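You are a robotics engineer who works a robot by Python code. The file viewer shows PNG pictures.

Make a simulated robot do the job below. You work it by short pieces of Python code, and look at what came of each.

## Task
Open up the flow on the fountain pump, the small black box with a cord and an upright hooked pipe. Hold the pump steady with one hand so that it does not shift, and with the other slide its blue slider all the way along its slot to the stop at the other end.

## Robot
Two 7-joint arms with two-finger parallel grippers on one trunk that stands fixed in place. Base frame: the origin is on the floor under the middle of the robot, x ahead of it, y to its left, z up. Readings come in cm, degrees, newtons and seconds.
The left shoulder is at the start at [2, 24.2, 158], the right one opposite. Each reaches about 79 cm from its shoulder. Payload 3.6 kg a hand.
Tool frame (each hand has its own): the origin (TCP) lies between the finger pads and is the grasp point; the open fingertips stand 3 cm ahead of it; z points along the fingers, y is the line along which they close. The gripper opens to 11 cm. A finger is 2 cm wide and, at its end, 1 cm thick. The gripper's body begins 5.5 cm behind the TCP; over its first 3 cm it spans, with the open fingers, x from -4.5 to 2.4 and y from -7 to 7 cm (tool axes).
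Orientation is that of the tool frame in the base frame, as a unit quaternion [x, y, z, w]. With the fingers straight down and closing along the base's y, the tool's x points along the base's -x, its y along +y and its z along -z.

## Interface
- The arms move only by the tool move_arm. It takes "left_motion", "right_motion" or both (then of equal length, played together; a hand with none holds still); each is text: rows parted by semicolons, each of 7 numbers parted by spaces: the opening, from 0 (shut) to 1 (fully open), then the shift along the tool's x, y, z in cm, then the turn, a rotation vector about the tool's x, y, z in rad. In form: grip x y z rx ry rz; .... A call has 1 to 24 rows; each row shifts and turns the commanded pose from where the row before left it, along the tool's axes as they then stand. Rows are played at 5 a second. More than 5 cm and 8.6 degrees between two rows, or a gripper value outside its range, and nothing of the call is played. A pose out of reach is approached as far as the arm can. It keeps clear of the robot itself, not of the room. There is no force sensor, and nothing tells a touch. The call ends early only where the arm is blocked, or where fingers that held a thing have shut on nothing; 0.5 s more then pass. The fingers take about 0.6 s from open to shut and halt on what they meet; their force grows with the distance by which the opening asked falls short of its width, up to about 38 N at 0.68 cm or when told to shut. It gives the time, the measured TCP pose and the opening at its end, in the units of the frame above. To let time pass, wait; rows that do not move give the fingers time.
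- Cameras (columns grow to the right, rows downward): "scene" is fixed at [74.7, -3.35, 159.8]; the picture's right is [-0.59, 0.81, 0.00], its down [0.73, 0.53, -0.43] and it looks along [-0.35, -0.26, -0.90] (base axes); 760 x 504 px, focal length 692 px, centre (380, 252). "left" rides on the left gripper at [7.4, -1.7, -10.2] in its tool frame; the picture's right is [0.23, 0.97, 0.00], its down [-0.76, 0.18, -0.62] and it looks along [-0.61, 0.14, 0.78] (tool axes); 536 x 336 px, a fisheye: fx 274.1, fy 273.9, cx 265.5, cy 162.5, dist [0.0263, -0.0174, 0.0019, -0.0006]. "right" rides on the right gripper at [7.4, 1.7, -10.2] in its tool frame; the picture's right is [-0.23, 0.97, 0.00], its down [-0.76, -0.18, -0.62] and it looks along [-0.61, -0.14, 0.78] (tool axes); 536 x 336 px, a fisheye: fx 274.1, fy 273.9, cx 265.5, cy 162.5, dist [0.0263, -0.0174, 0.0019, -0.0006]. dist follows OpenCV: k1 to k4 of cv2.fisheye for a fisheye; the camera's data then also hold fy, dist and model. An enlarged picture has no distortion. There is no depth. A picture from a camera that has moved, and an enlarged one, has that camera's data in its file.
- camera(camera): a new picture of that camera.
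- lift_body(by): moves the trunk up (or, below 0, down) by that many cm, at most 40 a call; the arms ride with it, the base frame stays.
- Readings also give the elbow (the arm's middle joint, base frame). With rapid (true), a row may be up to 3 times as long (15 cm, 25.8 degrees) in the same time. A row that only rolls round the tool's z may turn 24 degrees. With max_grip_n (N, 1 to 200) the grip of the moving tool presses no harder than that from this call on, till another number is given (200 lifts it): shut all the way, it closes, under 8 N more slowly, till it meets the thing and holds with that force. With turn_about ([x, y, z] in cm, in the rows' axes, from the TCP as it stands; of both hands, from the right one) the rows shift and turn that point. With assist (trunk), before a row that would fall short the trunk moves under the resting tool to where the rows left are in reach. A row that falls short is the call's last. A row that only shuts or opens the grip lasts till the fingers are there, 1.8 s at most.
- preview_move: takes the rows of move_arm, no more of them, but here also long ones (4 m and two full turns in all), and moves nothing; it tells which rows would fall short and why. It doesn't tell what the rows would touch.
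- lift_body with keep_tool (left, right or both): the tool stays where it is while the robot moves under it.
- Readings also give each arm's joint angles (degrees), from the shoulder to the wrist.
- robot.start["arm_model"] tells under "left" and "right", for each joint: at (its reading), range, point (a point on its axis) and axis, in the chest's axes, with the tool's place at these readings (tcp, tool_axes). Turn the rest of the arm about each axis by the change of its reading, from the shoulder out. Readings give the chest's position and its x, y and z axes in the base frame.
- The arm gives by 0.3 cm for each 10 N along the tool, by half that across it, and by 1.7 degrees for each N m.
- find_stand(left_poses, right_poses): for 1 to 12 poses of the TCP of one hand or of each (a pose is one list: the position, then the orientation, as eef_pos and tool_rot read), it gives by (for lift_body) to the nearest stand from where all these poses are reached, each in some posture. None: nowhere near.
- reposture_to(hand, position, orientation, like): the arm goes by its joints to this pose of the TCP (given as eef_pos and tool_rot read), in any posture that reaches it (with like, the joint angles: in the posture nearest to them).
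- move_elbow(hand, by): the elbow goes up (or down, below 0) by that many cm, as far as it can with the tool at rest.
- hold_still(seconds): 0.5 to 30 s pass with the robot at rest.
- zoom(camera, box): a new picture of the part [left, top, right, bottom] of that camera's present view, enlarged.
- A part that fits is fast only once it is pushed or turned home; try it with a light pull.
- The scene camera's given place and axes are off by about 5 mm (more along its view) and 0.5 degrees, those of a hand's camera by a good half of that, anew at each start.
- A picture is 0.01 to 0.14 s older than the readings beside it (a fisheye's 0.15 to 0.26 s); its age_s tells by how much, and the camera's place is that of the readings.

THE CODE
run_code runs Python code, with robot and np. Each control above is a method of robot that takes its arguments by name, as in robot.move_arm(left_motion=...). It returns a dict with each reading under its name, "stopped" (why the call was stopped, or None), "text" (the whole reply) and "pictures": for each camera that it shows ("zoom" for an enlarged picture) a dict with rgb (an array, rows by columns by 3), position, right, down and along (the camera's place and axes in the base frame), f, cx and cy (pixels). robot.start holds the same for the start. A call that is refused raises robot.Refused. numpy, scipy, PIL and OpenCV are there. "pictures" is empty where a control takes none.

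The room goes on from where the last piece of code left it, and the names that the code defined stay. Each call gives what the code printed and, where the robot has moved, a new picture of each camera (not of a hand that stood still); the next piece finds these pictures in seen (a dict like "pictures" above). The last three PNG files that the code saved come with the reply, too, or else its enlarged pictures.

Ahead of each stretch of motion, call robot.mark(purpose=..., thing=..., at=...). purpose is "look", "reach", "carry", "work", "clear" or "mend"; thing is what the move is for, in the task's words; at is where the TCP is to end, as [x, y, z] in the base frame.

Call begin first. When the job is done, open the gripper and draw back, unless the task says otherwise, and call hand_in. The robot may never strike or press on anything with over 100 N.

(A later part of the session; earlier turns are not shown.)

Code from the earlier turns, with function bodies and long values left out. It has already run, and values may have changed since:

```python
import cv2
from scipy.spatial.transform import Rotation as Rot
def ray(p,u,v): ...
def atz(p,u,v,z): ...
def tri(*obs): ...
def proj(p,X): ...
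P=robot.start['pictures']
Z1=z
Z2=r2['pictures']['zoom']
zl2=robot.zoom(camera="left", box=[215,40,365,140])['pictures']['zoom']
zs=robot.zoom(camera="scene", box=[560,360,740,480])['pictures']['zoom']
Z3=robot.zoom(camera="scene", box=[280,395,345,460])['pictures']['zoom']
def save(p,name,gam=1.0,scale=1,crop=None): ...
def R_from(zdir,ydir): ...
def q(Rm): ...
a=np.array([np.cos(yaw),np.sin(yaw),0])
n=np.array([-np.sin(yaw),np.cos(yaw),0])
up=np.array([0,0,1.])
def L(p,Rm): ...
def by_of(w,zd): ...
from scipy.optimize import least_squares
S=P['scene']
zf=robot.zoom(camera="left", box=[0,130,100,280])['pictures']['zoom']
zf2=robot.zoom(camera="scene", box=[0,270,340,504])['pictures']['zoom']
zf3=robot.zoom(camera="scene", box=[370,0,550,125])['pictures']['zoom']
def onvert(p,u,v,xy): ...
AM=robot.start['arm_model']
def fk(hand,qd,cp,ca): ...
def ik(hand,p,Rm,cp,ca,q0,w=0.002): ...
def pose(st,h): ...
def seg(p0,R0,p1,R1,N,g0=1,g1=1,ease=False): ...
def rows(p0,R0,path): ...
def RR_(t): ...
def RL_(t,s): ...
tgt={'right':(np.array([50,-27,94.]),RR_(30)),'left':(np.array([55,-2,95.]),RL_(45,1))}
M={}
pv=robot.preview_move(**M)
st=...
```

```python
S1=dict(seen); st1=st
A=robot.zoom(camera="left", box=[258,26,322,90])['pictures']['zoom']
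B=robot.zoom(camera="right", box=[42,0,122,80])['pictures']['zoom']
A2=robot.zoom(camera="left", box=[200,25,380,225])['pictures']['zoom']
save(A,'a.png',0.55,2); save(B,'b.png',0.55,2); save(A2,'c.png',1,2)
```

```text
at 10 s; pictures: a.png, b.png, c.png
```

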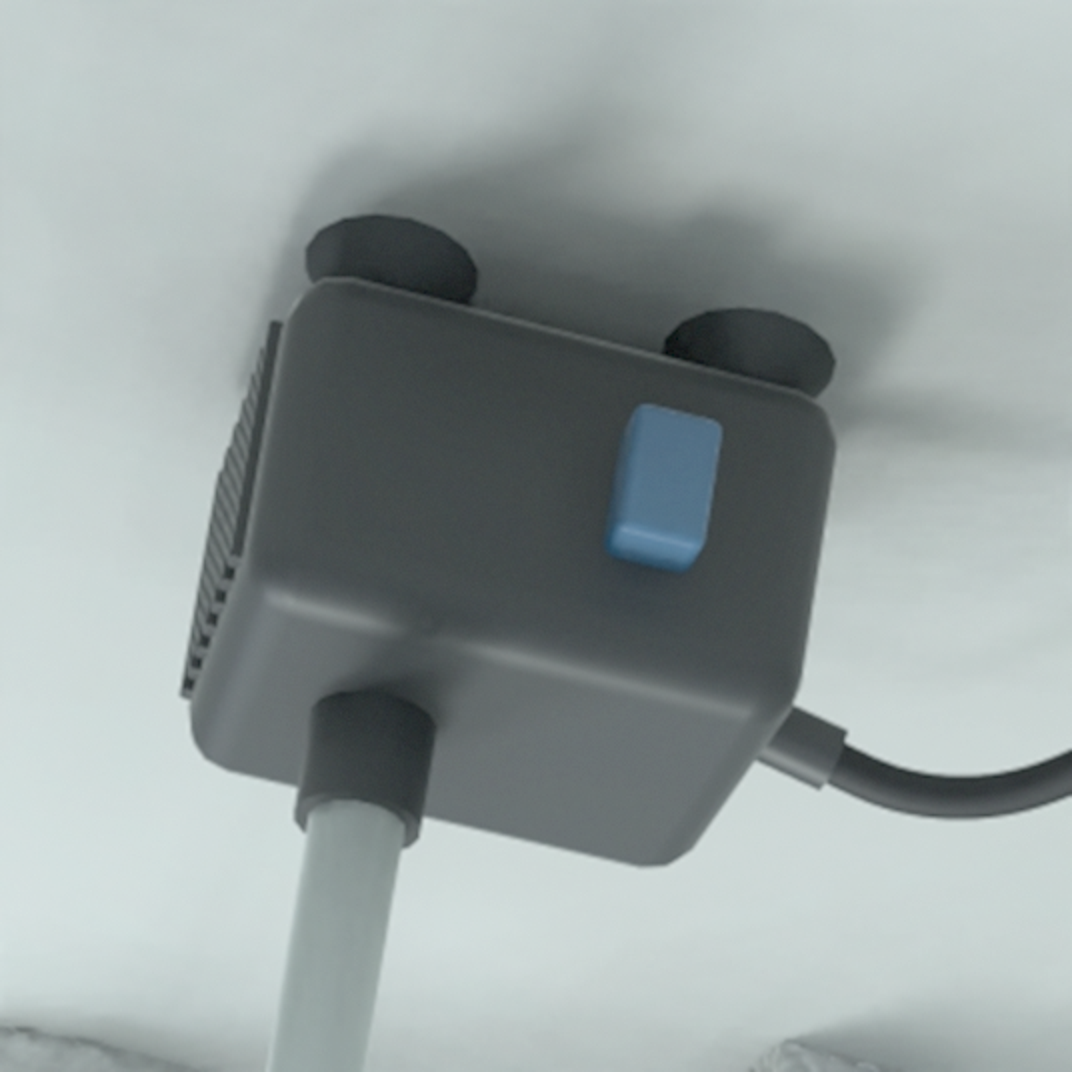

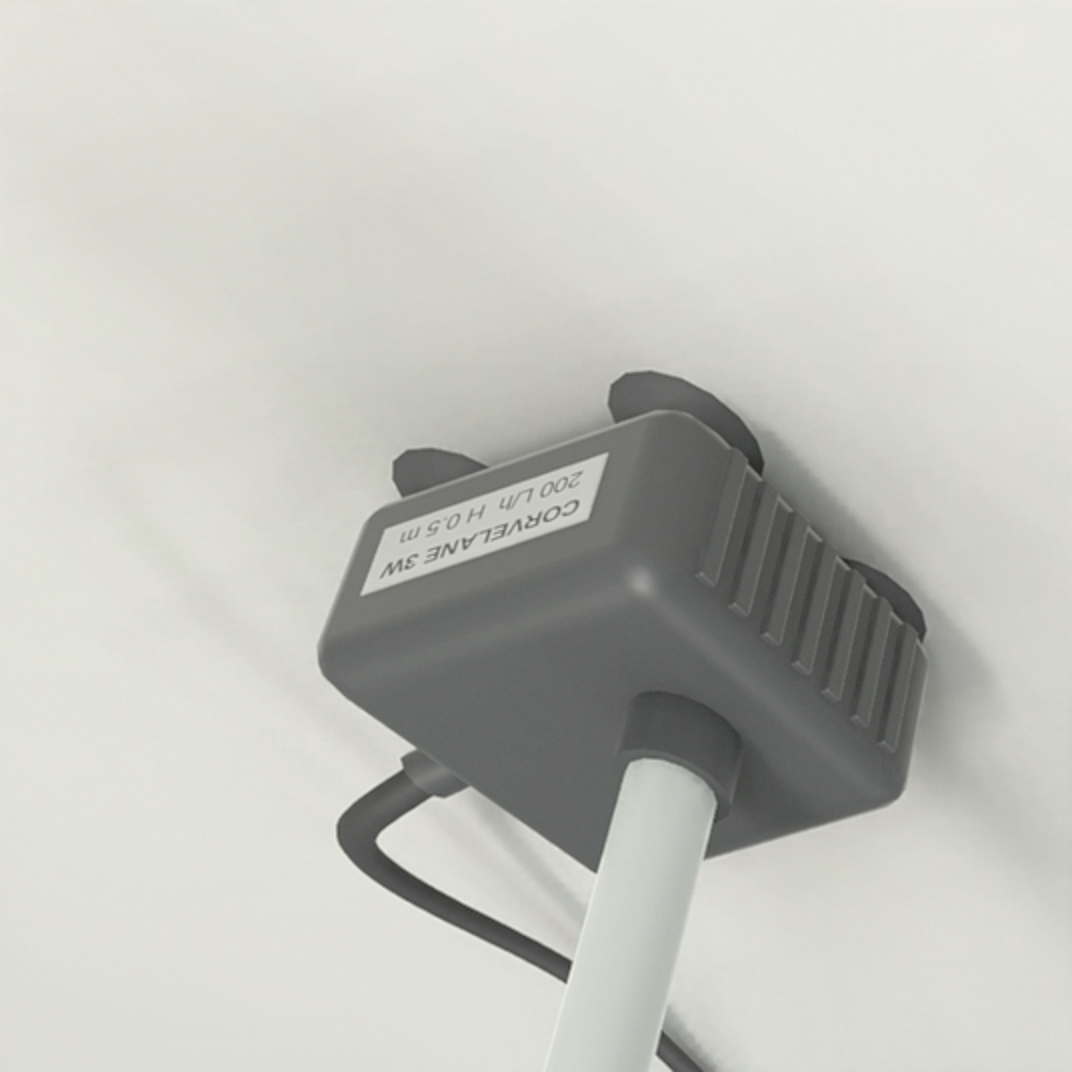

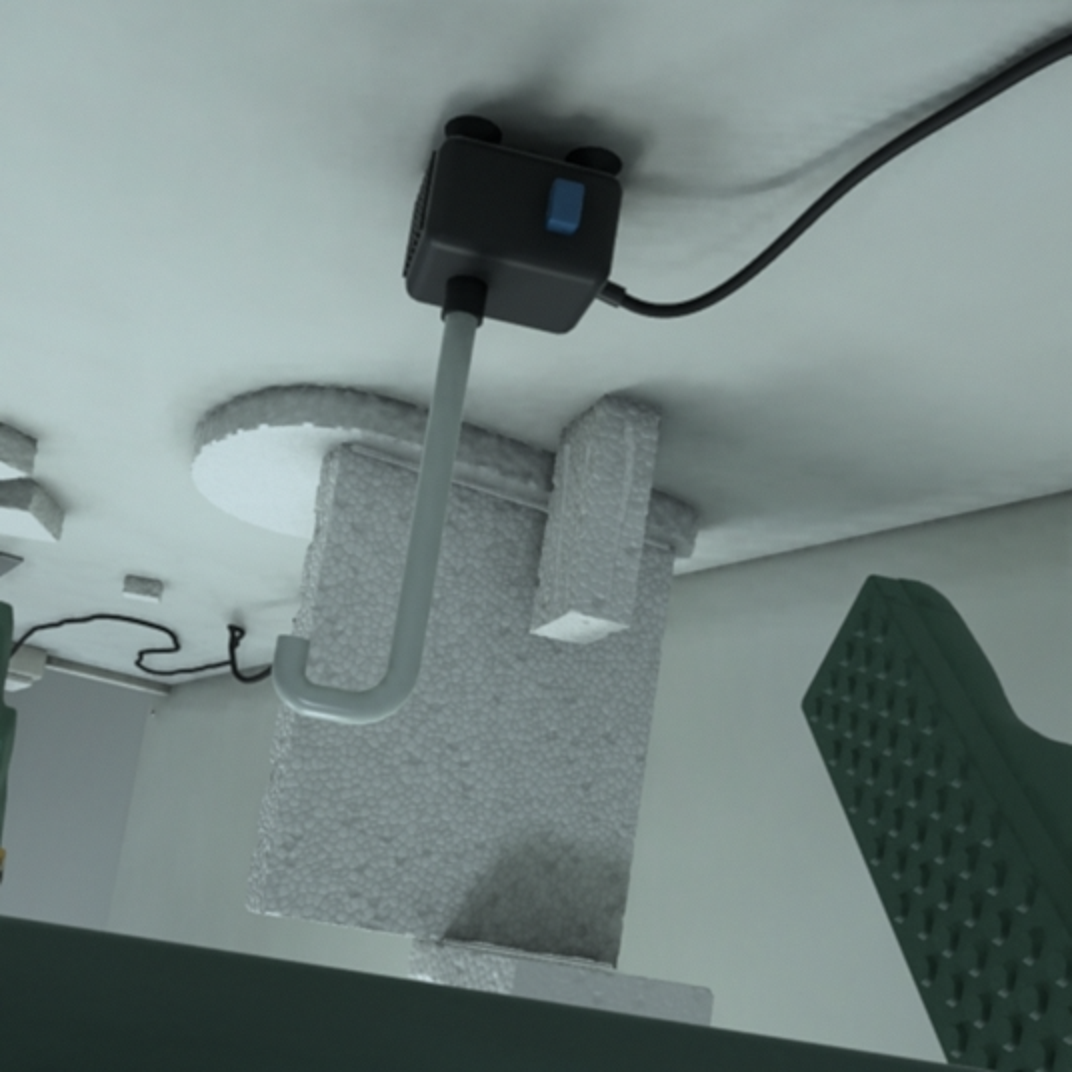

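```python
def h(u,v): return (u/2,v/2)
def z3(u,v): return (u/2+150,v/2)
print('knob top outer +a',tri((A,*h(703,545)),(Z3,*z3(685,728))))
print('knob top outer -a',tri((A,*h(620,525)),(Z3,*z3(710,627))))
print('knob bot outer +a',tri((A,*h(721,422)),(Z3,*z3(697,755))))
print('rib +n top',tri((A,*h(233,553)),(B,*h(891,750)),(Z3,*z3(690,148))))
print('rib -n top',tri((A,*h(181,695)),(B,*h(709,583))))
print('collar top',tri((A,*h(357,825)),(B,*h(673,785)),(Z3,*z3(430,290))))
print('relief end',tri((A,*h(835,758)),(Z3,*z3(265,912))))
print('hook end',tri((A2,*h(293,638)),(Z1,360,82)))
print('wall top',tri((A2,*h(262,912)),(zf2,232,75)))
print('wall bot',tri((A2,*h(350,445)),(zf2,361,205)))
print('roof',tri((A2,*h(512,990)),(zf2,222,303)),tri((A2,*h(515,958)),(zf2,235,311)))
print('pillar',tri((A2,*h(578,611)),(zf2,287,339)),tri((A2,*h(578,611)),(zf2,365,373)),tri((A2,*h(612,395)),(zf2,411,403)),tri((A2,*h(531,632)),(zf2,287,339)))
g=A['rgb'].astype(float).mean(2); g=cv2.GaussianBlur(g,(0,0),1.2)
save(np.clip((g-12)/(34-12)*255,0,255).astype(np.uint8),'a.png',1,3,(100,110,440,400))
W=robot.zoom(camera="scene", box=[150,40,420,310])['pictures']['zoom']
W2=robot.zoom(camera="scene", box=[470,310,760,504])['pictures']['zoom']
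save(W,'b.png',1,1.5); save(W2,'c.png',1,1.5)
print('tub',tri((S1['left'],481,93),(S1['right'],27,182)), atz(S1['left'],490,25,76.5), atz(S1['right'],75,139,76.5), atz(S1['right'],118,155,76.5), atz(S1['right'],42,147,76.5))
```

```text
knob top outer +a (array([ 66.29796287, -17.06769205,  78.90165031]), [0.18, 0.18])
knob top outer -a (array([ 65.61309131, -17.36846375,  78.88236442]), [0.17, 0.17])
knob bot outer +a (array([ 66.28498134, -17.06457936,  77.76459263]), [0.18, 0.18])
rib +n top (array([ 63.06738038, -19.81692367,  79.02235059]), [0.2, 0.19, 0.26])
rib -n top (array([ 63.97103993, -22.53795229,  79.14862336]), [0.06, 0.06])
collar top (array([ 65.15497809, -20.46270948,  80.51959731]), [0.27, 0.22, 0.31])
relief end (array([ 69.17361812, -18.69343267,  79.16522067]), [0.19, 0.19])
hook end (array([ 62.31525172, -21.35809863,  90.32793569]), [0.17, 0.17])
wall top (array([ 70.51659336, -38.80336225,  97.75893381]), [0.19, 0.19])
wall bot (array([ 70.53977121, -38.35191726,  78.2052153 ]), [0.12, 0.12])
roof (array([ 77.82500071, -31.20028531,  99.05798214]), [0.24, 0.24]) (array([ 77.75633872, -31.11381324,  97.85235672]), [0.3, 0.3])
pillar (array([ 78.72363969, -33.48381379,  83.91260606]), [0.73, 0.73]) (array([ 76.91688617, -29.45708628,  84.80942547]), [0.16, 0.16]) (array([ 76.86103208, -29.25898031,  76.37310072]), [0.17, 0.17]) (array([ 77.94085645, -33.76121863,  84.87954606]), [0.24, 0.24])
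tub (array([83.8887985 , -0.67473435, 83.03489361]), [2.31, 2.31]) [75.91346477  3.76153737 76.5       ] [77.55333944  1.76436142 76.5       ] [71.62653348  9.3731193  76.5       ] [86.47403379  3.67789201 76.5       ]
at 10 s; pictures: a.png, b.png, c.png
```

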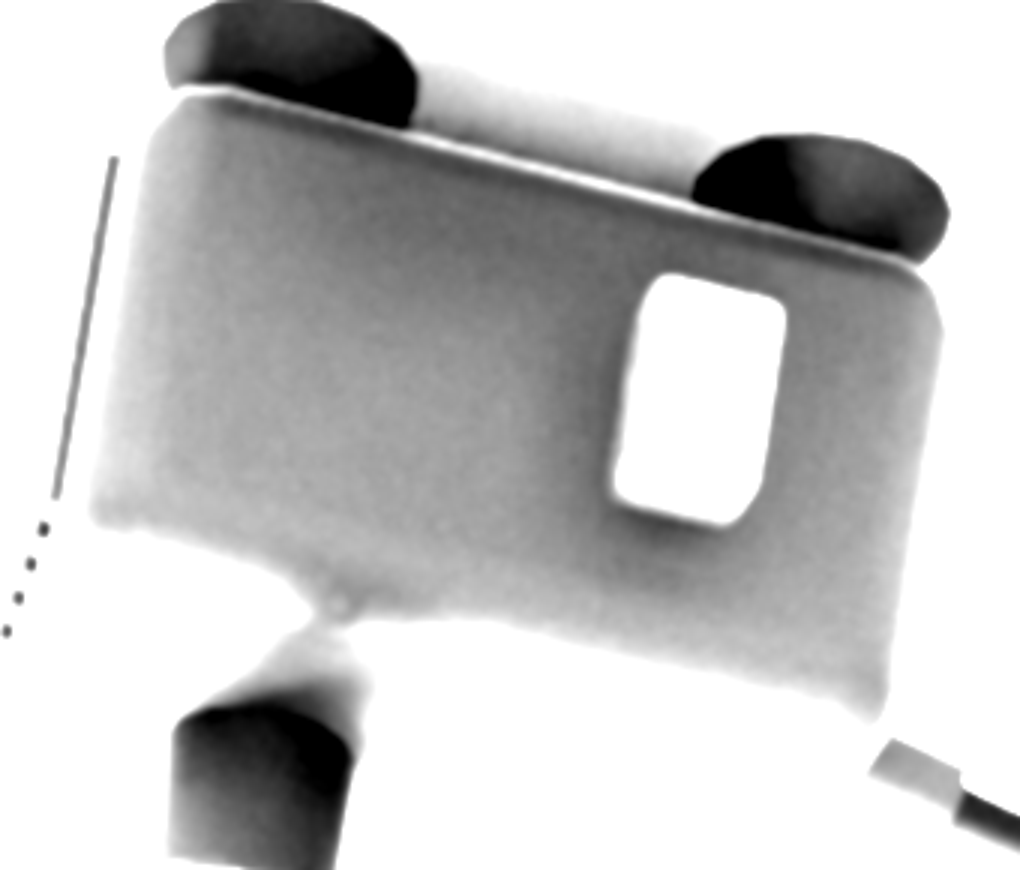

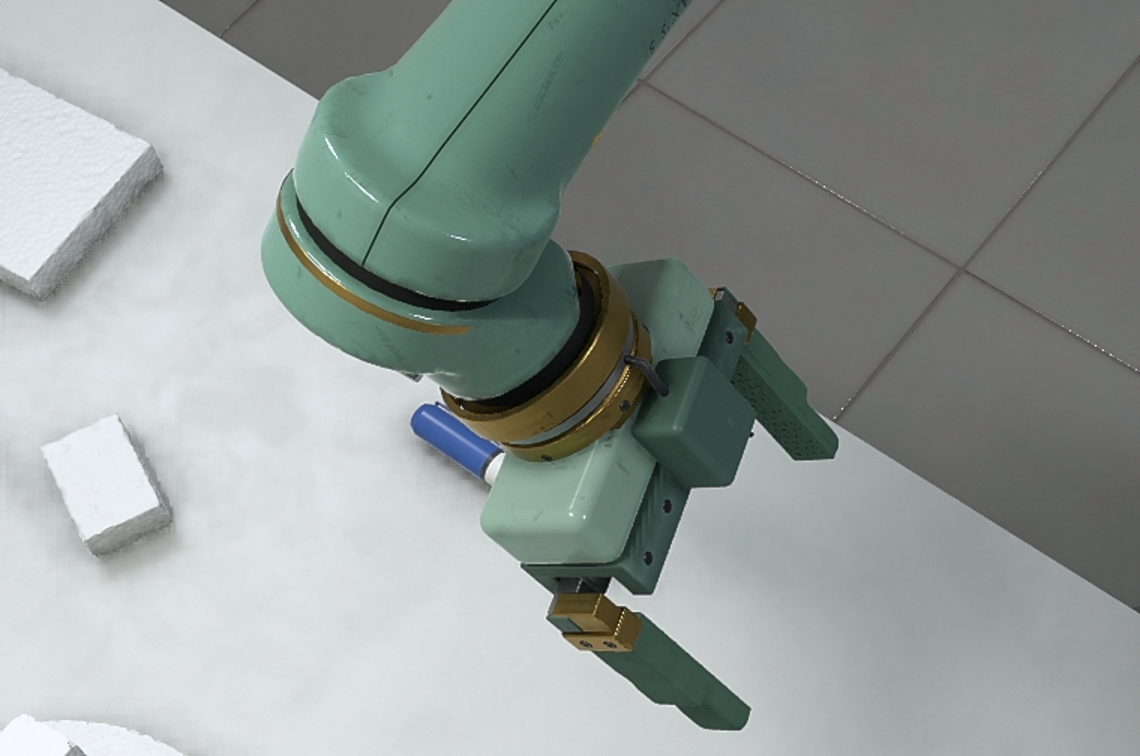

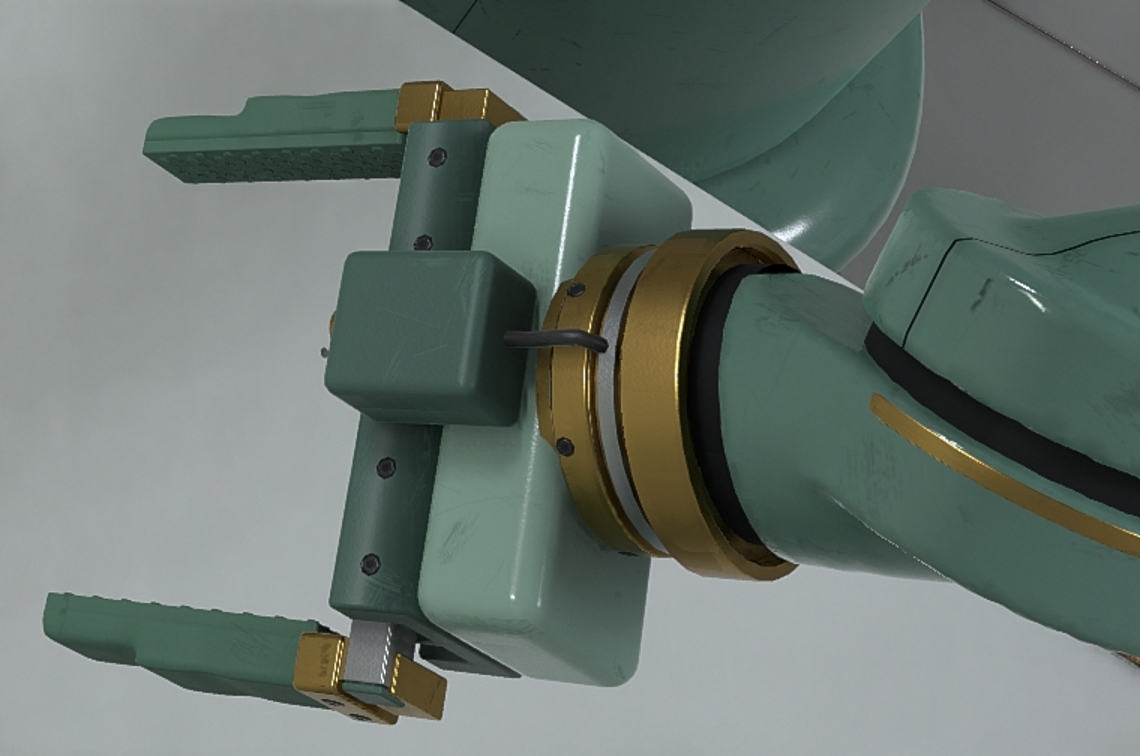

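```python
FL1=robot.zoom(camera="left", box=[125,70,185,130])['pictures']['zoom']
FL2=robot.zoom(camera="left", box=[335,112,395,172])['pictures']['zoom']
FR1=robot.zoom(camera="right", box=[140,110,200,170])['pictures']['zoom']
FR2=robot.zoom(camera="right", box=[342,70,402,130])['pictures']['zoom']
save(np.vstack([np.hstack([FL1['rgb'],FL2['rgb']]),np.hstack([FR1['rgb'],FR2['rgb']])]),'a.png',0.7)
G1=robot.zoom(camera="scene", box=[335,165,425,225])['pictures']['zoom']
G2=robot.zoom(camera="scene", box=[295,260,385,320])['pictures']['zoom']
G3=robot.zoom(camera="scene", box=[475,320,565,380])['pictures']['zoom']
G4=robot.zoom(camera="scene", box=[450,440,540,500])['pictures']['zoom']
save(np.vstack([np.hstack([G1['rgb'],G2['rgb']]),np.hstack([G3['rgb'],G4['rgb']])]),'b.png',0.7)
B2=robot.zoom(camera="right", box=[220,120,300,200])['pictures']['zoom']
save(B2,'c.png',1,2)
```

```text
at 10 s; pictures: a.png, b.png, c.png
```

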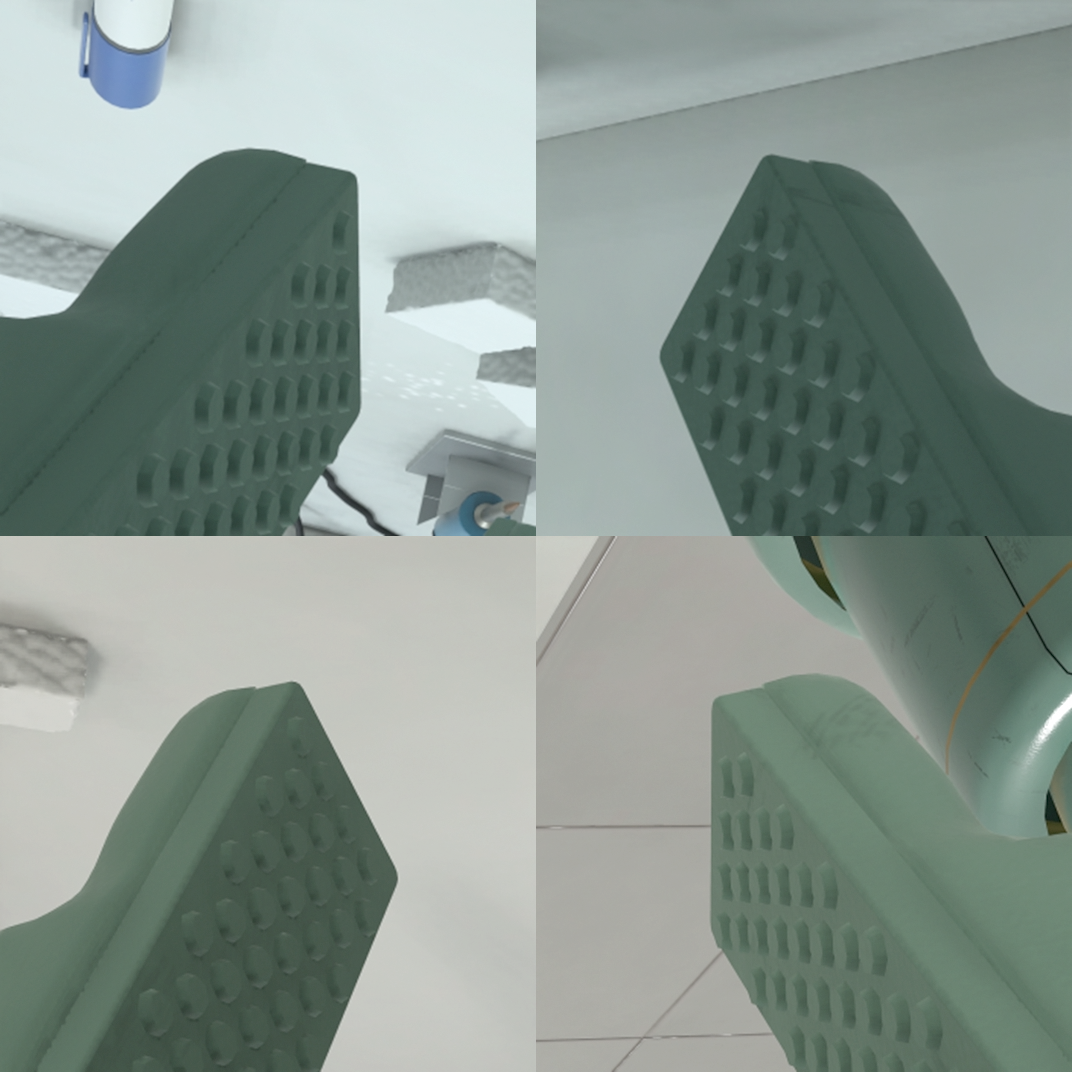

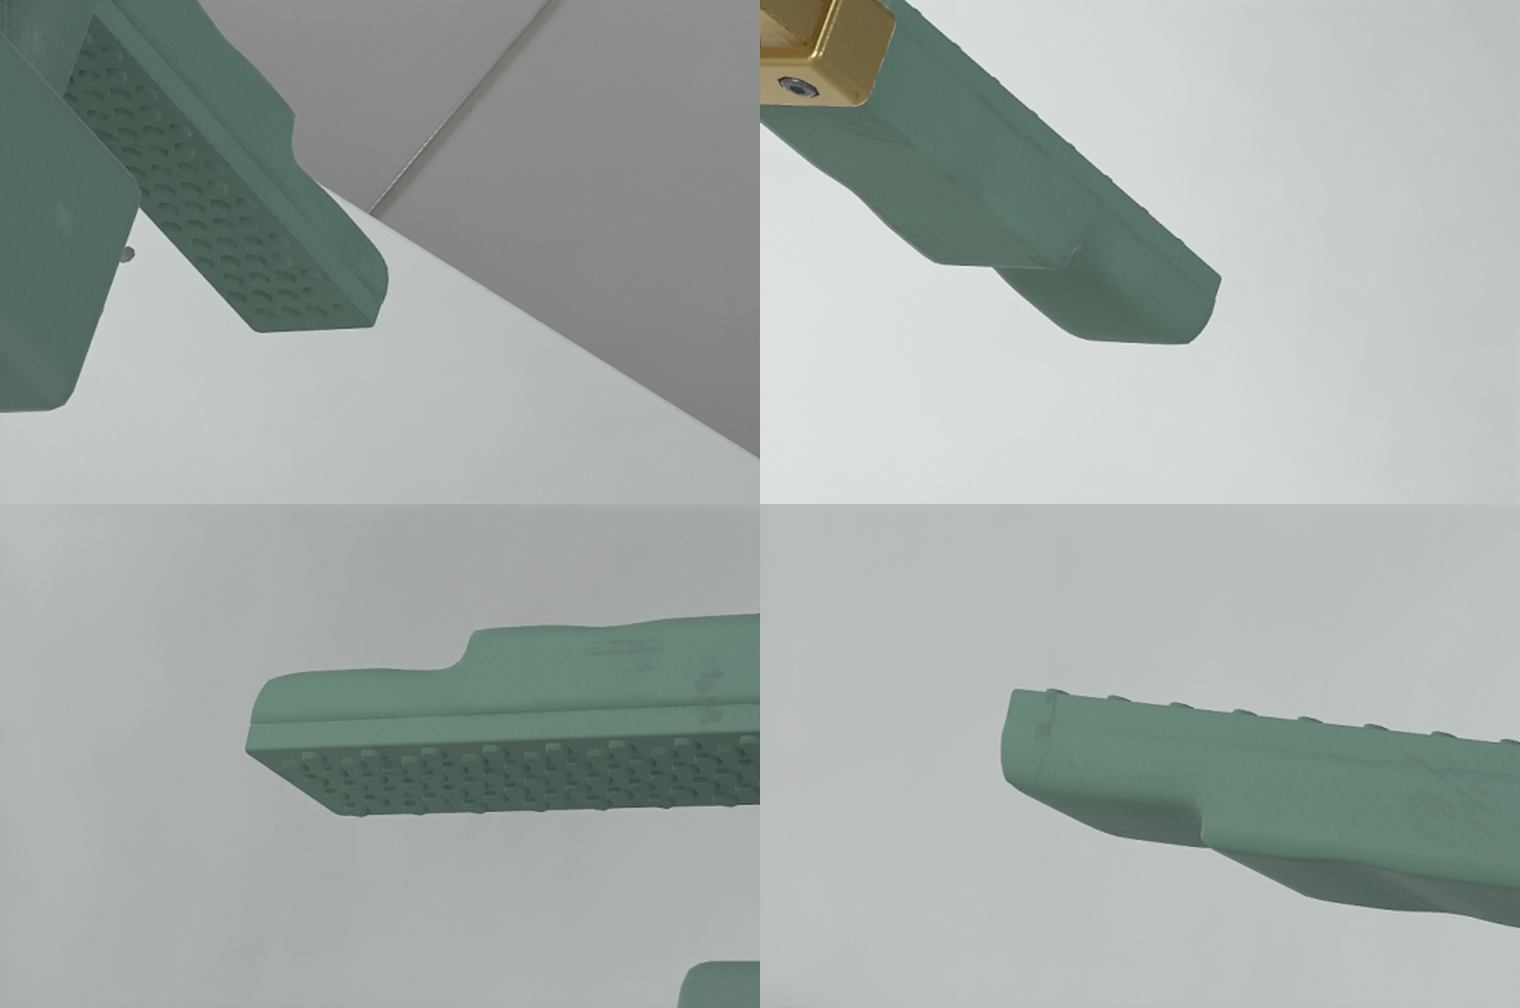

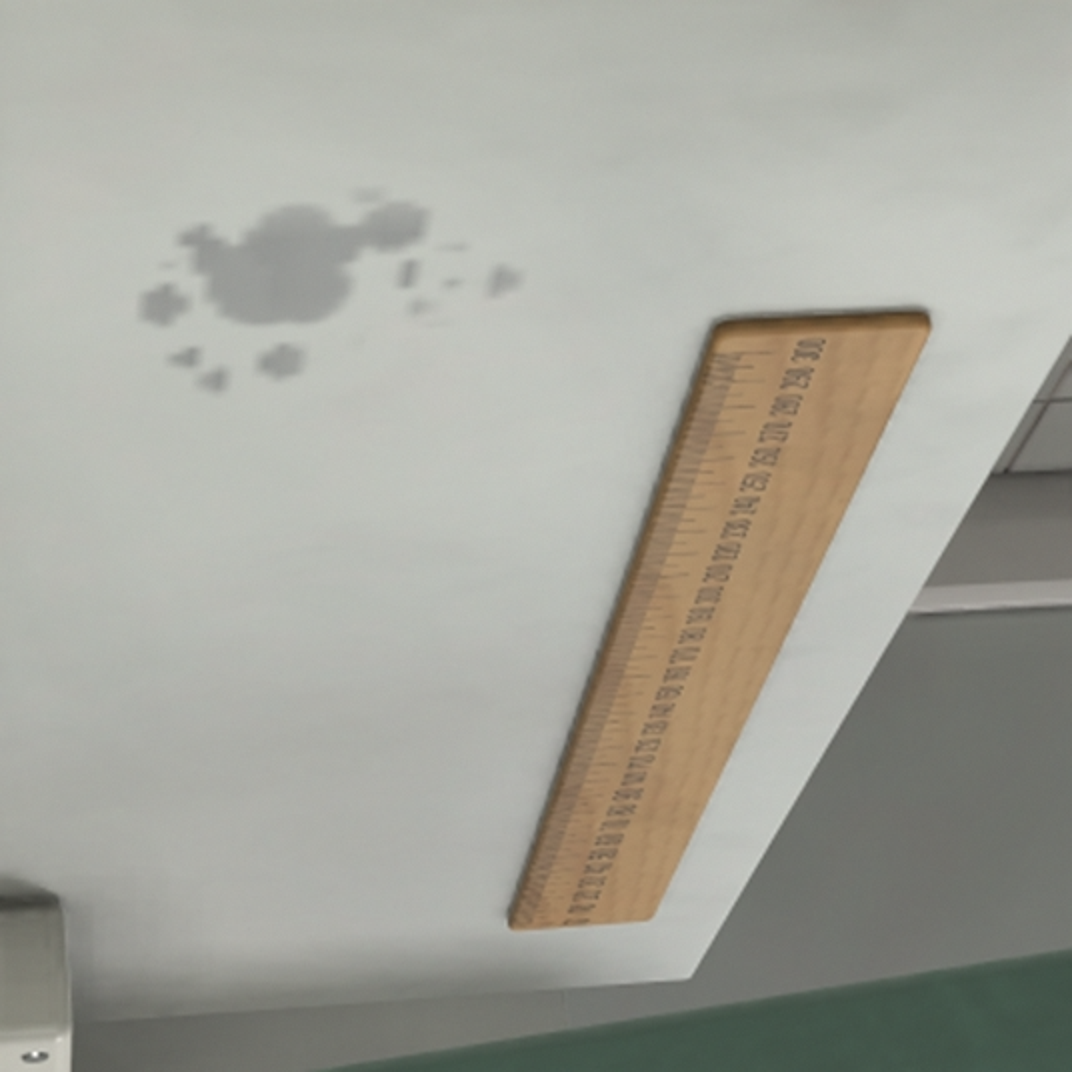

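```python
def tag(cam,s,*ps):
    for p in ps:
        p['cam']=cam; p['Rt']=np.eye(3) if cam=='scene' else pose(s,cam)[1]
tag('scene',None,S,Z1,Z2,Z3,zs,zf2,zf3,W,W2,G1,G2,G3,G4)
tag('left',robot.start,zl2,zf,P['left']); tag('right',robot.start,P['right'])
tag('left',st1,A,A2,FL1,FL2,S1['left']); tag('right',st1,B,B2,FR1,FR2,S1['right'])
CI={'scene':0,'left':1,'right':2}
def cor(p,x=None):
    x=OFF if x is None else x
    o=x[6*CI[p['cam']]:6*CI[p['cam']]+6]; Rd=Rot.from_rotvec(p['Rt']@o[3:]).as_matrix()
    c={k:v for k,v in p.items()}
    c['position']=p['position']+p['Rt']@o[:3]
    for k in('right','down','along'): c[k]=Rd@p[k]
    return c
def T(s,hand,x,y,z=3.0):
    p,Rm=pose(s,hand); return p+Rm@np.array([x,y,z])
known=[(FL1,357,172,T(st1,'left',1,-5.5),.04),(FL1,361,415,T(st1,'left',-1,-5.5),.04),
(FL2,766-536,153,T(st1,'left',1,5.5),.04),(FL2,658-536,356,T(st1,'left',-1,5.5),.04),
(FR1,297,680-536,T(st1,'right',1,-5.5),.04),(FR1,399,878-536,T(st1,'right',-1,-5.5),.04),
(FR2,712-536,697-536,T(st1,'right',1,5.5),.04),(FR2,711-536,932-536,T(st1,'right',-1,5.5),.04),
(G1,374,328,T(st1,'right',-1,5.5),.08),(G1,256,333,T(st1,'right',1,5.5),.08),(G2,1222-760,277,T(st1,'right',-1,-5.5),.08),
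(G3,245,751-504,T(st1,'left',-1,-5.5),.08),(G3,338,816-504,T(st1,'left',1,-5.5),.08),(G4,1013-760,688-504,T(st1,'left',-1,5.5),.08),
(zf3,142,266,T(robot.start,'right',-1,-5.5),.1),(zf3,498,465,T(robot.start,'right',-1,5.5),.1)]
free={'k1':[(A,*h(703,545)),(Z3,*z3(685,728))],'k2':[(A,*h(620,525)),(Z3,*z3(710,627))],'k3':[(A,*h(721,422)),(Z3,*z3(697,755))],
'r1':[(A,*h(233,553)),(B,*h(891,750)),(Z3,*z3(690,148))],'r7':[(A,*h(181,695)),(B,*h(709,583))],
'rel':[(A,*h(835,758)),(Z3,*z3(265,912))],'hook':[(A2,*h(293,638)),(Z1,360,82),(S1['right'],78.5,142)],
'wt':[(A2,*h(262,912)),(zf2,232,75)],'wb':[(A2,*h(350,445)),(zf2,361,205),(zf,308,142)],
's1':[(zl2,146,302),(zs,218,252),(B2,*h(503,280))],'s2':[(zl2,182,370),(zs,245,392),(B2,*h(282,361))],
's3':[(zl2,133,394),(zs,149,402),(B2,*h(164,303))],'s4':[(zl2,134,328),(zs,187,286),(B2,*h(407,273))],'s5':[(zl2,170,394),(zs,214,430),(B2,*h(186,357))]}
def perp(p,u,v,X):
    o,d=ray(p,u,v); e=X-o; return e-d*(e@d)
def BA():
    global OFF,PT
    names=list(free); X0=np.concatenate([tri(*free[k])[0] for k in names])
    sg=np.r_[[.5,.5,.8],[.009]*3,([.3]*3+[.005]*3)*2]
    def f(x):
        r=[x[:18]/sg]
        for p,u,v,X,s in known: r.append(perp(cor(p,x),u,v,X)/s)
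        for i,k in enumerate(names):
            for p,u,v in free[k]: r.append(perp(cor(p,x),u,v,x[18+3*i:21+3*i])/(0.15 if k in('wt','wb','hook') else 0.06))
        return np.concatenate(r)
    s=least_squares(f,np.r_[np.zeros(18),X0],x_scale=np.r_[sg,np.ones(len(X0))*.3])
    OFF=s.x[:18]; PT={k:s.x[18+3*i:21+3*i] for i,k in enumerate(names)}
    print('cost',s.cost); print(OFF.reshape(3,6).round(4))
    print([round(float(np.linalg.norm(perp(cor(p),u,v,X))),2) for p,u,v,X,_ in known])
    for k in names: print(k,PT[k].round(2),[round(float(np.linalg.norm(perp(cor(p),u,v,PT[k]))),2) for p,u,v in free[k]])
BA()
```

```text
cost 16.508810499514652
[[-2.089e-01 -8.792e-01 -8.680e-01  8.000e-04 -2.800e-03 -6.700e-03]
 [-4.308e-01  2.001e-01  1.960e-01  3.700e-03  9.900e-03  4.300e-03]
 [ 1.769e-01 -3.380e-02 -1.010e-02  3.100e-03 -9.800e-03  8.000e-04]]
[0.02, 0.04, 0.03, 0.05, 0.03, 0.03, 0.04, 0.03, 0.03, 0.08, 0.09, 0.04, 0.04, 0.06, 0.04, 0.12]
k1 [ 66.42 -17.61  78.68] [0.02, 0.02]
k2 [ 65.74 -17.91  78.65] [0.01, 0.01]
k3 [ 66.41 -17.61  77.53] [0.01, 0.01]
r1 [ 63.12 -20.07  79.13] [0.02, 0.01, 0.03]
r7 [ 64.01 -22.51  79.17] [0.01, 0.01]
rel [ 69.27 -19.23  78.95] [0.02, 0.02]
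hook [ 62.41 -21.85  90.18] [0.06, 0.07, 0.01]
wt [ 70.41 -39.2   97.45] [0.05, 0.05]
wb [ 70.49 -38.77  77.83] [0.02, 0.08, 0.1]
s1 [44.34  7.78 76.12] [0.02, 0.03, 0.01]
s2 [47.36 10.19 76.13] [0.03, 0.02, 0.01]
s3 [49.18  8.14 76.13] [0.03, 0.02, 0.02]
s4 [45.73  7.5  76.11] [0.01, 0.02, 0.02]
s5 [48.79  9.95 76.13] [0.01, 0.02, 0.01]
at 10 s; pictures: none, as the robot has not moved
```

```python
from scipy.optimize import minimize_scalar
sil=[(A,*h(*u)) for u in [(500,312),(640,348),(832,470),(803,670),(730,793),(450,823),(620,862),(250,778),(655,866),(194,735),(828,415),(310,292)]]+\
[(B,*h(*u)) for u in [(520,457),(590,432),(345,575),(319,660),(400,736),(560,848),(760,843),(860,815),(918,720),(903,795)]]+\
[(Z3,*z3(*u)) for u in [(200,245),(100,540),(60,690),(90,755),(400,878),(480,903),(750,235),(768,300),(700,560),(725,183)]]
def raybox(o,d,c,yw,hs):
    Rz=Rot.from_rotvec([0,0,yw]).as_matrix(); o=Rz.T@(o-c); d=Rz.T@d; t0=-o@d
    def sd(t):
        e=np.abs(o+t*d)-hs; return np.linalg.norm(np.maximum(e,0))+min(e.max(),0)
    return minimize_scalar(sd,bounds=(t0-6,t0+6),method='bounded',options={'xatol':1e-7}).fun
def fitpump(sil):
    rs=[ray(cor(p),u,v) for p,u,v in sil]
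    s=least_squares(lambda x:[raybox(o,d,x[:3],x[3],x[4:7]-x[7])-x[7] for o,d in rs],[66.1,-20.4,78.2,.35,2.6,2,1.7,.45],diff_step=1e-5)
    print(s.x.round(3),np.degrees(s.x[3]),s.fun.round(2)); return s.x
PX=fitpump(sil)
C=PX[:3]; yaw=PX[3]; a=np.array([np.cos(yaw),np.sin(yaw),0]); n=np.array([-np.sin(yaw),np.cos(yaw),0])
def loc(X): d=X-C; return np.array([d@a,d@n,X[2]]).round(2)
def wor(aa,nn,zz): return np.array([C[0],C[1],0])+aa*a+nn*n+zz*up
for k in PT: print(k,loc(PT[k]))
print('collar',loc(tri((cor(A),*h(357,825)),(cor(B),*h(673,785)),(cor(Z3),*z3(430,290)))[0]))
print('roof',loc(tri((cor(A2),*h(512,990)),(cor(zf2),222,303))[0]))
print('pillar',loc(tri((cor(A2),*h(578,611)),(cor(zf2),365,373))[0]))
def onplane(p,u,v,X,nn):
    o,d=ray(cor(p),u,v); return o+d*((X-o)@nn)/(d@nn)
print('hook top',loc(onplane(A2,*h(345,722),C,n)),loc(onplane(A2,*h(272,675),C,n)))
pl,Rl=pose(st1,'left')
for uv in [(345,252),(490,252),(470,400),(324,388)]:
    X=onplane(W2,uv[0]/1.5,uv[1]/1.5,pl-4.5*Rl[:,0],Rl[:,0]); print((Rl.T@(X-pl)).round(2))
```

```text
[ 66.099 -20.385  78.055   0.35    2.595   2.006   1.626   0.63 ] 20.037040024200234 [ 0.   -0.   -0.05 -0.04 -0.02  0.    0.    0.02 -0.    0.02 -0.   -0.02
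 -0.01  0.01 -0.03 -0.01 -0.01 -0.03  0.01  0.01  0.03  0.04 -0.02 -0.02
  0.02  0.06  0.04  0.05 -0.04 -0.03  0.02 -0.01]
k1 [ 1.26  2.49 78.68]
k2 [ 0.51  2.45 78.65]
k3 [ 1.25  2.5  77.53]
r1 [-2.69  1.32 79.13]
r7 [-2.69 -1.28 79.17]
rel [ 3.37 -0.   78.95]
hook [-3.97 -0.11 90.18]
wt [ -2.4  -19.15  97.45]
wb [ -2.17 -18.77  77.83]
s1 [-10.8   33.92  76.12]
s2 [-7.12 35.15 76.13]
s3 [-6.12 32.6  76.13]
s4 [-9.58 33.18 76.11]
s5 [-5.87 34.43 76.13]
collar [-9.800e-01 -1.000e-02  8.061e+01]
roof [  7.04 -14.58  98.79]
pillar [  6.84 -12.68  84.56]
hook top [-2.33  0.   92.14] [-4.4   0.   91.28]
[-4.5  -1.44 -5.87]
[-4.5  -1.42 -9.31]
[-4.5   1.72 -9.36]
[-4.5   1.58 -5.94]
at 10 s; pictures: none, as the robot has not moved
```

```python
def chest(d):
    x=np.interp(d,[0,26.6,40,50,60,69],[0,2.2,5.5,9,13,17]); b=np.arcsin(x/37)
    return np.array([x,0,158-d]),Rot.from_rotvec([0,b,0]).as_matrix().T
def ik_el(hand,p,Rm,cp,ca,q0,ez):
    def f(x):
        pp,RR,J=fk(hand,x,cp,ca)
        return np.r_[pp-p,30*Rot.from_matrix(RR@Rm.T).as_rotvec(),0.3*(J[3][2]-ez),0.001*(x-q0)]
    s=least_squares(f,q0); return s.x
Rr=RR_(28); tipR=wor(-0.07,-1.15,77.4); pR=tipR-3*Rr[:,2]
print(pR)
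p0,R0=pose(st,'right')
for nm,p,Rm,d in [('mid',p0,R0,45),('mid',p0,R0,62),('final',pR,Rr,62),('pre',pR+3.5*up,Rr,62)]:
    qq=np.array([90,28,-45,57,140,-140,-29.]); cp,ca=chest(d)
    zc=(cp[2]+(p-19*Rm[:,2])[2])/2
    for dz in [-12,-8,-4,0,4,8]:
        qq=ik_el('right',p,Rm,cp,ca,qq,zc+dz); J=fk('right',qq,cp,ca)[2]
        print(nm,d,qq.round(0),J[3].round(0),J[5].round(0))
```

```text
[ 66.90948757 -22.81240594  80.04884278]
mid 45 [  61.   46.  -32.   93.  146. -138.  -19.] [ 28. -46. 100.] [ 53. -36. 110.]
mid 45 [  70.   53.  -49.   93.  143. -121.  -31.] [ 28. -48. 104.] [ 53. -36. 110.]
mid 45 [  83.   58.  -68.   93.  144. -108.  -41.] [ 28. -49. 108.] [ 53. -36. 110.]
mid 45 [ 98.  59. -90.  93. 147. -97. -50.] [ 28. -49. 112.] [ 53. -36. 110.]
mid 45 [ 114.   58. -111.   93.  152.  -88.  -58.] [ 28. -49. 116.] [ 53. -36. 110.]
mid 45 [ 126.   53. -131.   93.  159.  -79.  -68.] [ 29. -48. 120.] [ 53. -36. 110.]
mid 62 [  93.   53.  -34.  103.  185. -157.   18.] [ 35. -48.  91.] [ 53. -36. 110.]
mid 62 [ 106.   61.  -53.  103.  174. -136.   -4.] [ 33. -50.  95.] [ 53. -36. 110.]
mid 62 [ 124.   65.  -77.  103.  172. -123.  -19.] [ 31. -51.  99.] [ 53. -36. 110.]
mid 62 [ 144.   65. -103.  103.  172. -112.  -31.] [ 30. -51. 103.] [ 53. -36. 110.]
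mid 62 [ 161.   61. -126.  103.  175. -104.  -42.] [ 28. -50. 107.] [ 53. -36. 110.]
mid 62 [ 173.   55. -144.  103.  179.  -97.  -53.] [ 27. -49. 111.] [ 53. -36. 110.]
final 62 [  87.   20.  -23.   61.  156. -180.    5.] [ 44. -34.  85.] [ 70. -31.  97.]
final 62 [  94.   30.  -46.   61.  140. -139.  -28.] [ 43. -38.  88.] [ 70. -31.  97.]
final 62 [ 104.   35.  -70.   61.  146. -121.  -41.] [ 43. -40.  92.] [ 70. -31.  97.]
final 62 [ 115.   36.  -92.   61.  154. -107.  -52.] [ 43. -40.  96.] [ 70. -31.  97.]
final 62 [ 125.   34. -115.   61.  166.  -97.  -63.] [ 43. -40. 100.] [ 70. -31.  97.]
final 62 [ 135.   28. -138.   61.  183.  -89.  -75.] [ 43. -37. 104.] [ 70. -31.  97.]
pre 62 [  92.   23.  -28.   60.  163. -180.    9.] [ 44. -35.  88.] [ 70. -31. 100.]
pre 62 [  97.   29.  -45.   60.  146. -145.  -22.] [ 44. -37.  90.] [ 70. -31. 100.]
pre 62 [ 107.   35.  -69.   60.  150. -125.  -37.] [ 43. -40.  94.] [ 70. -31. 100.]
pre 62 [ 118.   36.  -92.   60.  158. -112.  -48.] [ 43. -40.  98.] [ 70. -31. 100.]
pre 62 [ 129.   34. -115.   60.  170. -101.  -60.] [ 42. -39. 102.] [ 70. -31. 100.]
pre 62 [ 139.   28. -139.   60.  186.  -94.  -73.] [ 42. -37. 106.] [ 70. -31. 100.]
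at 10 s; pictures: none, as the robot has not moved
```

```python
for ride in (8,10):
  for hand in ('right','left'):
    p0,R0=pose(st,hand); qq=np.array(st[hand+'_joint angles'])
    for d in np.arange(27,62.1,1):
        cp,ca=chest(d); qq,e=ik(hand,p0-up*min(ride,d-26.6),R0,cp,ca,qq)
        if d in (45,55,62): J=fk(hand,qq,cp,ca)[2]; print(ride,hand,d,qq.round(0),round(e,2),J[3].round(0),J[5].round(0))
```

```text
8 right 45.0 [  53.   45.  -34.   90.  131. -125.  -36.] 0.0 [ 26. -45.  97.] [ 53. -36. 102.]
8 right 55.0 [  68.   55.  -37.  103.  148. -129.  -20.] 0.0 [ 29. -49.  92.] [ 53. -36. 102.]
8 right 62.0 [  84.   60.  -40.  108.  161. -132.  -10.] 0.0 [ 32. -50.  89.] [ 53. -36. 102.]
8 left 45.0 [ 57.  19. -52.  95.  82. -77.   6.] 0.0 [32. 32. 93.] [ 50.  11. 100.]
8 left 55.0 [ 72.  21. -51. 109.  90. -90.  25.] 0.0 [38. 33. 87.] [ 50.  11. 100.]
8 left 62.0 [ 86.  21. -50. 114.  99. -97.  38.] 0.0 [43. 34. 84.] [ 50.  11. 100.]
10 right 45.0 [  50.   44.  -33.   88.  128. -124.  -38.] 0.0 [ 26. -45.  96.] [ 53. -36. 100.]
10 right 55.0 [  65.   54.  -36.  103.  145. -127.  -23.] 0.0 [ 29. -49.  91.] [ 53. -36. 100.]
10 right 62.0 [  79.   60.  -38.  109.  158. -130.  -13.] 0.0 [ 31. -50.  88.] [ 53. -36. 100.]
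10 left 45.0 [ 55.  18. -52.  93.  80. -75.   3.] 0.0 [32. 32. 92.] [50. 11. 98.]
10 left 55.0 [ 69.  21. -51. 108.  88. -88.  23.] 0.0 [38. 33. 86.] [50. 11. 98.]
10 left 62.0 [ 83.  22. -50. 115.  97. -96.  36.] 0.0 [43. 34. 82.] [50. 11. 98.]
at 10 s; pictures: none, as the robot has not moved
```

```python
qq=np.array([35.1,16.8,-76.9,80.3,66.1,-91.5,90.7]); p0,R0=pose(robot.start,'left')
for d in np.arange(1,27,1.0):
    cp,ca=chest(d); qq,e=ik('left',p0,R0,cp,ca,qq)
el=fk('left',qq,cp,ca)[2][3]; print('model check',qq.round(0),el.round(1))
if np.linalg.norm(el-[30.43,35.19,118.8])<4:
    st=robot.lift_body(by=-9, keep_tool="left"); print(st['text'])
    if st['stopped'] is None and st['chest position'][2]<124:
        st=robot.lift_body(by=-25, keep_tool="both"); print(st['text'])
```

```text
model check [  66.   25.  -77.  119.  114. -127.  133.] [ 30.5  35.  119.1]
clock: 12.6
left_eef_pos: [54.91, -1.78, 94.91]
left_tool_rot: [0.531, 0.755, -0.22, 0.315]
left_grip_width: 11.0
left_joint angles: [54.3, 16.1, -51.4, 85.1, 83.5, -74.1, -2.8]
left_elbow: [30.17, 30.48, 102.7]
right_eef_pos: [49.97, -26.9, 84.93]
right_tool_rot: [0.79, -0.556, -0.211, -0.148]
right_grip_width: 11.0
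right_joint angles: [47.1, 37.0, -39.8, 69.7, 116.0, -111.1, -58.0]
right_elbow: [24.73, -41.48, 103.68]
trunk travel left (down, up): [-33.7, 42.6]
chest position: [4.23, -0.12, 122.29]
chest axes: [[0.9932, 0.0, -0.1163], [0.0, 1.0, 0.0001], [0.1163, -0.0001, 0.9932]]
clock: 16.7
left_eef_pos: [54.87, -1.88, 95.08]
left_tool_rot: [0.531, 0.755, -0.22, 0.315]
left_grip_width: 11.0
left_joint angles: [97.7, 20.4, -48.5, 111.4, 109.1, -101.6, 43.0]
left_elbow: [45.4, 33.02, 90.49]
right_eef_pos: [49.93, -26.93, 84.96]
right_tool_rot: [0.79, -0.556, -0.211, -0.148]
right_grip_width: 11.0
right_joint angles: [81.9, 62.5, -41.5, 110.4, 155.5, -125.3, -16.7]
right_elbow: [31.28, -50.9, 90.34]
trunk travel left (down, up): [-8.7, 67.6]
chest position: [14.18, -0.01, 97.5]
chest axes: [[0.9194, 0.0, -0.3932], [0.0, 1.0, 0.0001], [0.3932, -0.0001, 0.9194]]
at 17 s; pictures: scene, right
```

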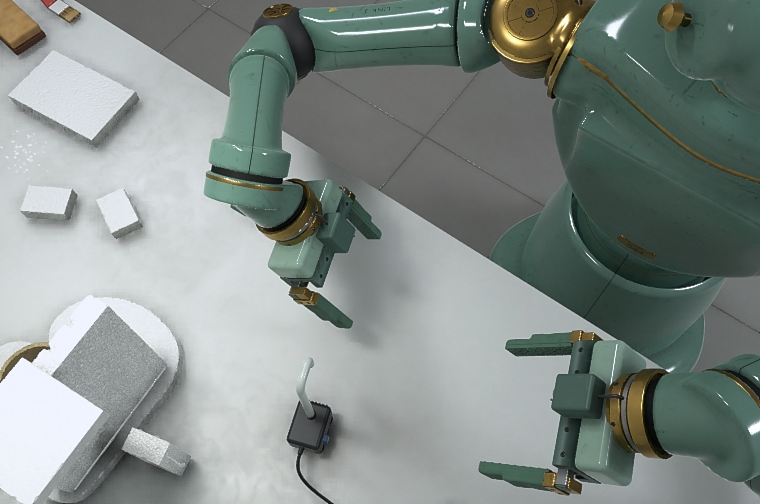

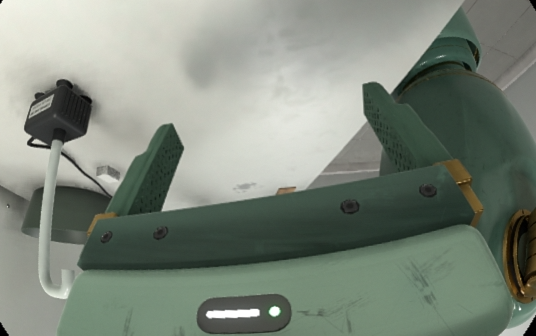

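```python
st2=st
W3=robot.zoom(camera="scene", box=[170,90,420,340])['pictures']['zoom']; tag('scene',None,W3)
def cpca(s): return np.array(s['chest position']),s['chest axes']
def axes_(hand,qd,ca):
    m=AM[hand]; Rm=np.eye(3); out=[]
    for i in range(7):
        ax=np.array(m['axis'][i]); ax/=np.linalg.norm(ax); out.append(np.array(ca).T@Rm@ax)
        Rm=Rm@Rot.from_rotvec(ax*np.radians(qd[i]-m['at'][i])).as_matrix()
    return out
def cyl(c,ax,r,hs,N=36):
    u=np.cross(ax,[.3,.5,.81]);u/=np.linalg.norm(u);v=np.cross(ax,u);t=np.linspace(0,2*np.pi,N,endpoint=False)
    return np.concatenate([c+hh*ax+r*(np.outer(np.cos(t),u)+np.outer(np.sin(t),v)) for hh in hs])
def boxpts(lo,hi,step=.4):
    g=[np.linspace(l,h_,max(2,int((h_-l)/step)+1)) for l,h_ in zip(lo,hi)]
    X=np.stack(np.meshgrid(*g,indexing='ij'),-1).reshape(-1,3)
    return X[(np.isclose(X,lo)|np.isclose(X,hi)).any(1)]
def parts(hand,qq,s,w,p=None,Rm=None):
    cp,ca=cpca(s); pp,RRm,J=fk(hand,qq,cp,ca); ax=axes_(hand,qq,ca)
    if p is None: p,Rm=pp,RRm
    t=lambda X:X@Rm.T+p; cy=1.7 if hand=='right' else -1.7
    fa=(J[3]-J[5]);fa/=np.linalg.norm(fa)
    return dict(f1=t(boxpts([-1,w/2,-5.5],[1,w/2+1.4,3],.25)),f2=t(boxpts([-1,-w/2-1.4,-5.5],[1,-w/2,3],.25)),body=t(boxpts([-2.6,-7,-10.5],[2.6,7,-5.5])),
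      box=t(boxpts([-4.5,-1.7,-9.5],[-2,1.7,-5.7])),cam=t(boxpts([5,cy-2,-12.7],[9.6,cy+2,-8.7])),
      ring=cyl(p-13*Rm[:,2],Rm[:,2],4.1,[-2,0,2]),wrist=cyl(J[5],ax[5],4.8,[-3,0,3]),fore=cyl(J[5],fa,4.0,range(3,29,2)))
im=W3['rgb'].copy()
for k,X in parts('right',np.array(st['right_joint angles']),st,11).items():
    if k in('wrist','ring','fore','cam'):
        for x in X[::(4 if k=='cam' else 1)]: cv2.circle(im,tuple(int(v) for v in proj(cor(W3),x)),1,(255,0,0) if k=='wrist' else (0,0,255),-1)
save(im,'a.png',1,1.6)
for uv in [(647,398),(642,420),(650,448),(680,478)]:
    best=min((tri((cor(zf2),*uv),(cor(A2),*h(*w))) for w in [(630,302),(645,308),(660,311),(680,309),(700,303),(720,291),(750,270),(780,243),(810,215),(850,180)]),key=lambda r:r[1][0]); print('cord',loc(best[0]),best[1])
print(loc(pose(st,'right')[0]),loc(pose(st,'left')[0]))
LL=robot.camera(camera='left')['pictures']['left']; save(LL,'b.png',1,2)
```

```text
cord [ 3.53  0.12 79.11] [0.03, 0.03]
cord [ 4.53  0.19 79.15] [0.1, 0.1]
cord [ 5.78  1.   78.66] [0.0, 0.0]
cord [ 6.64  2.84 77.99] [0.06, 0.06]
[-17.43  -0.61  84.96] [-4.21 21.23 95.08]
at 17 s; pictures: a.png, b.png
```

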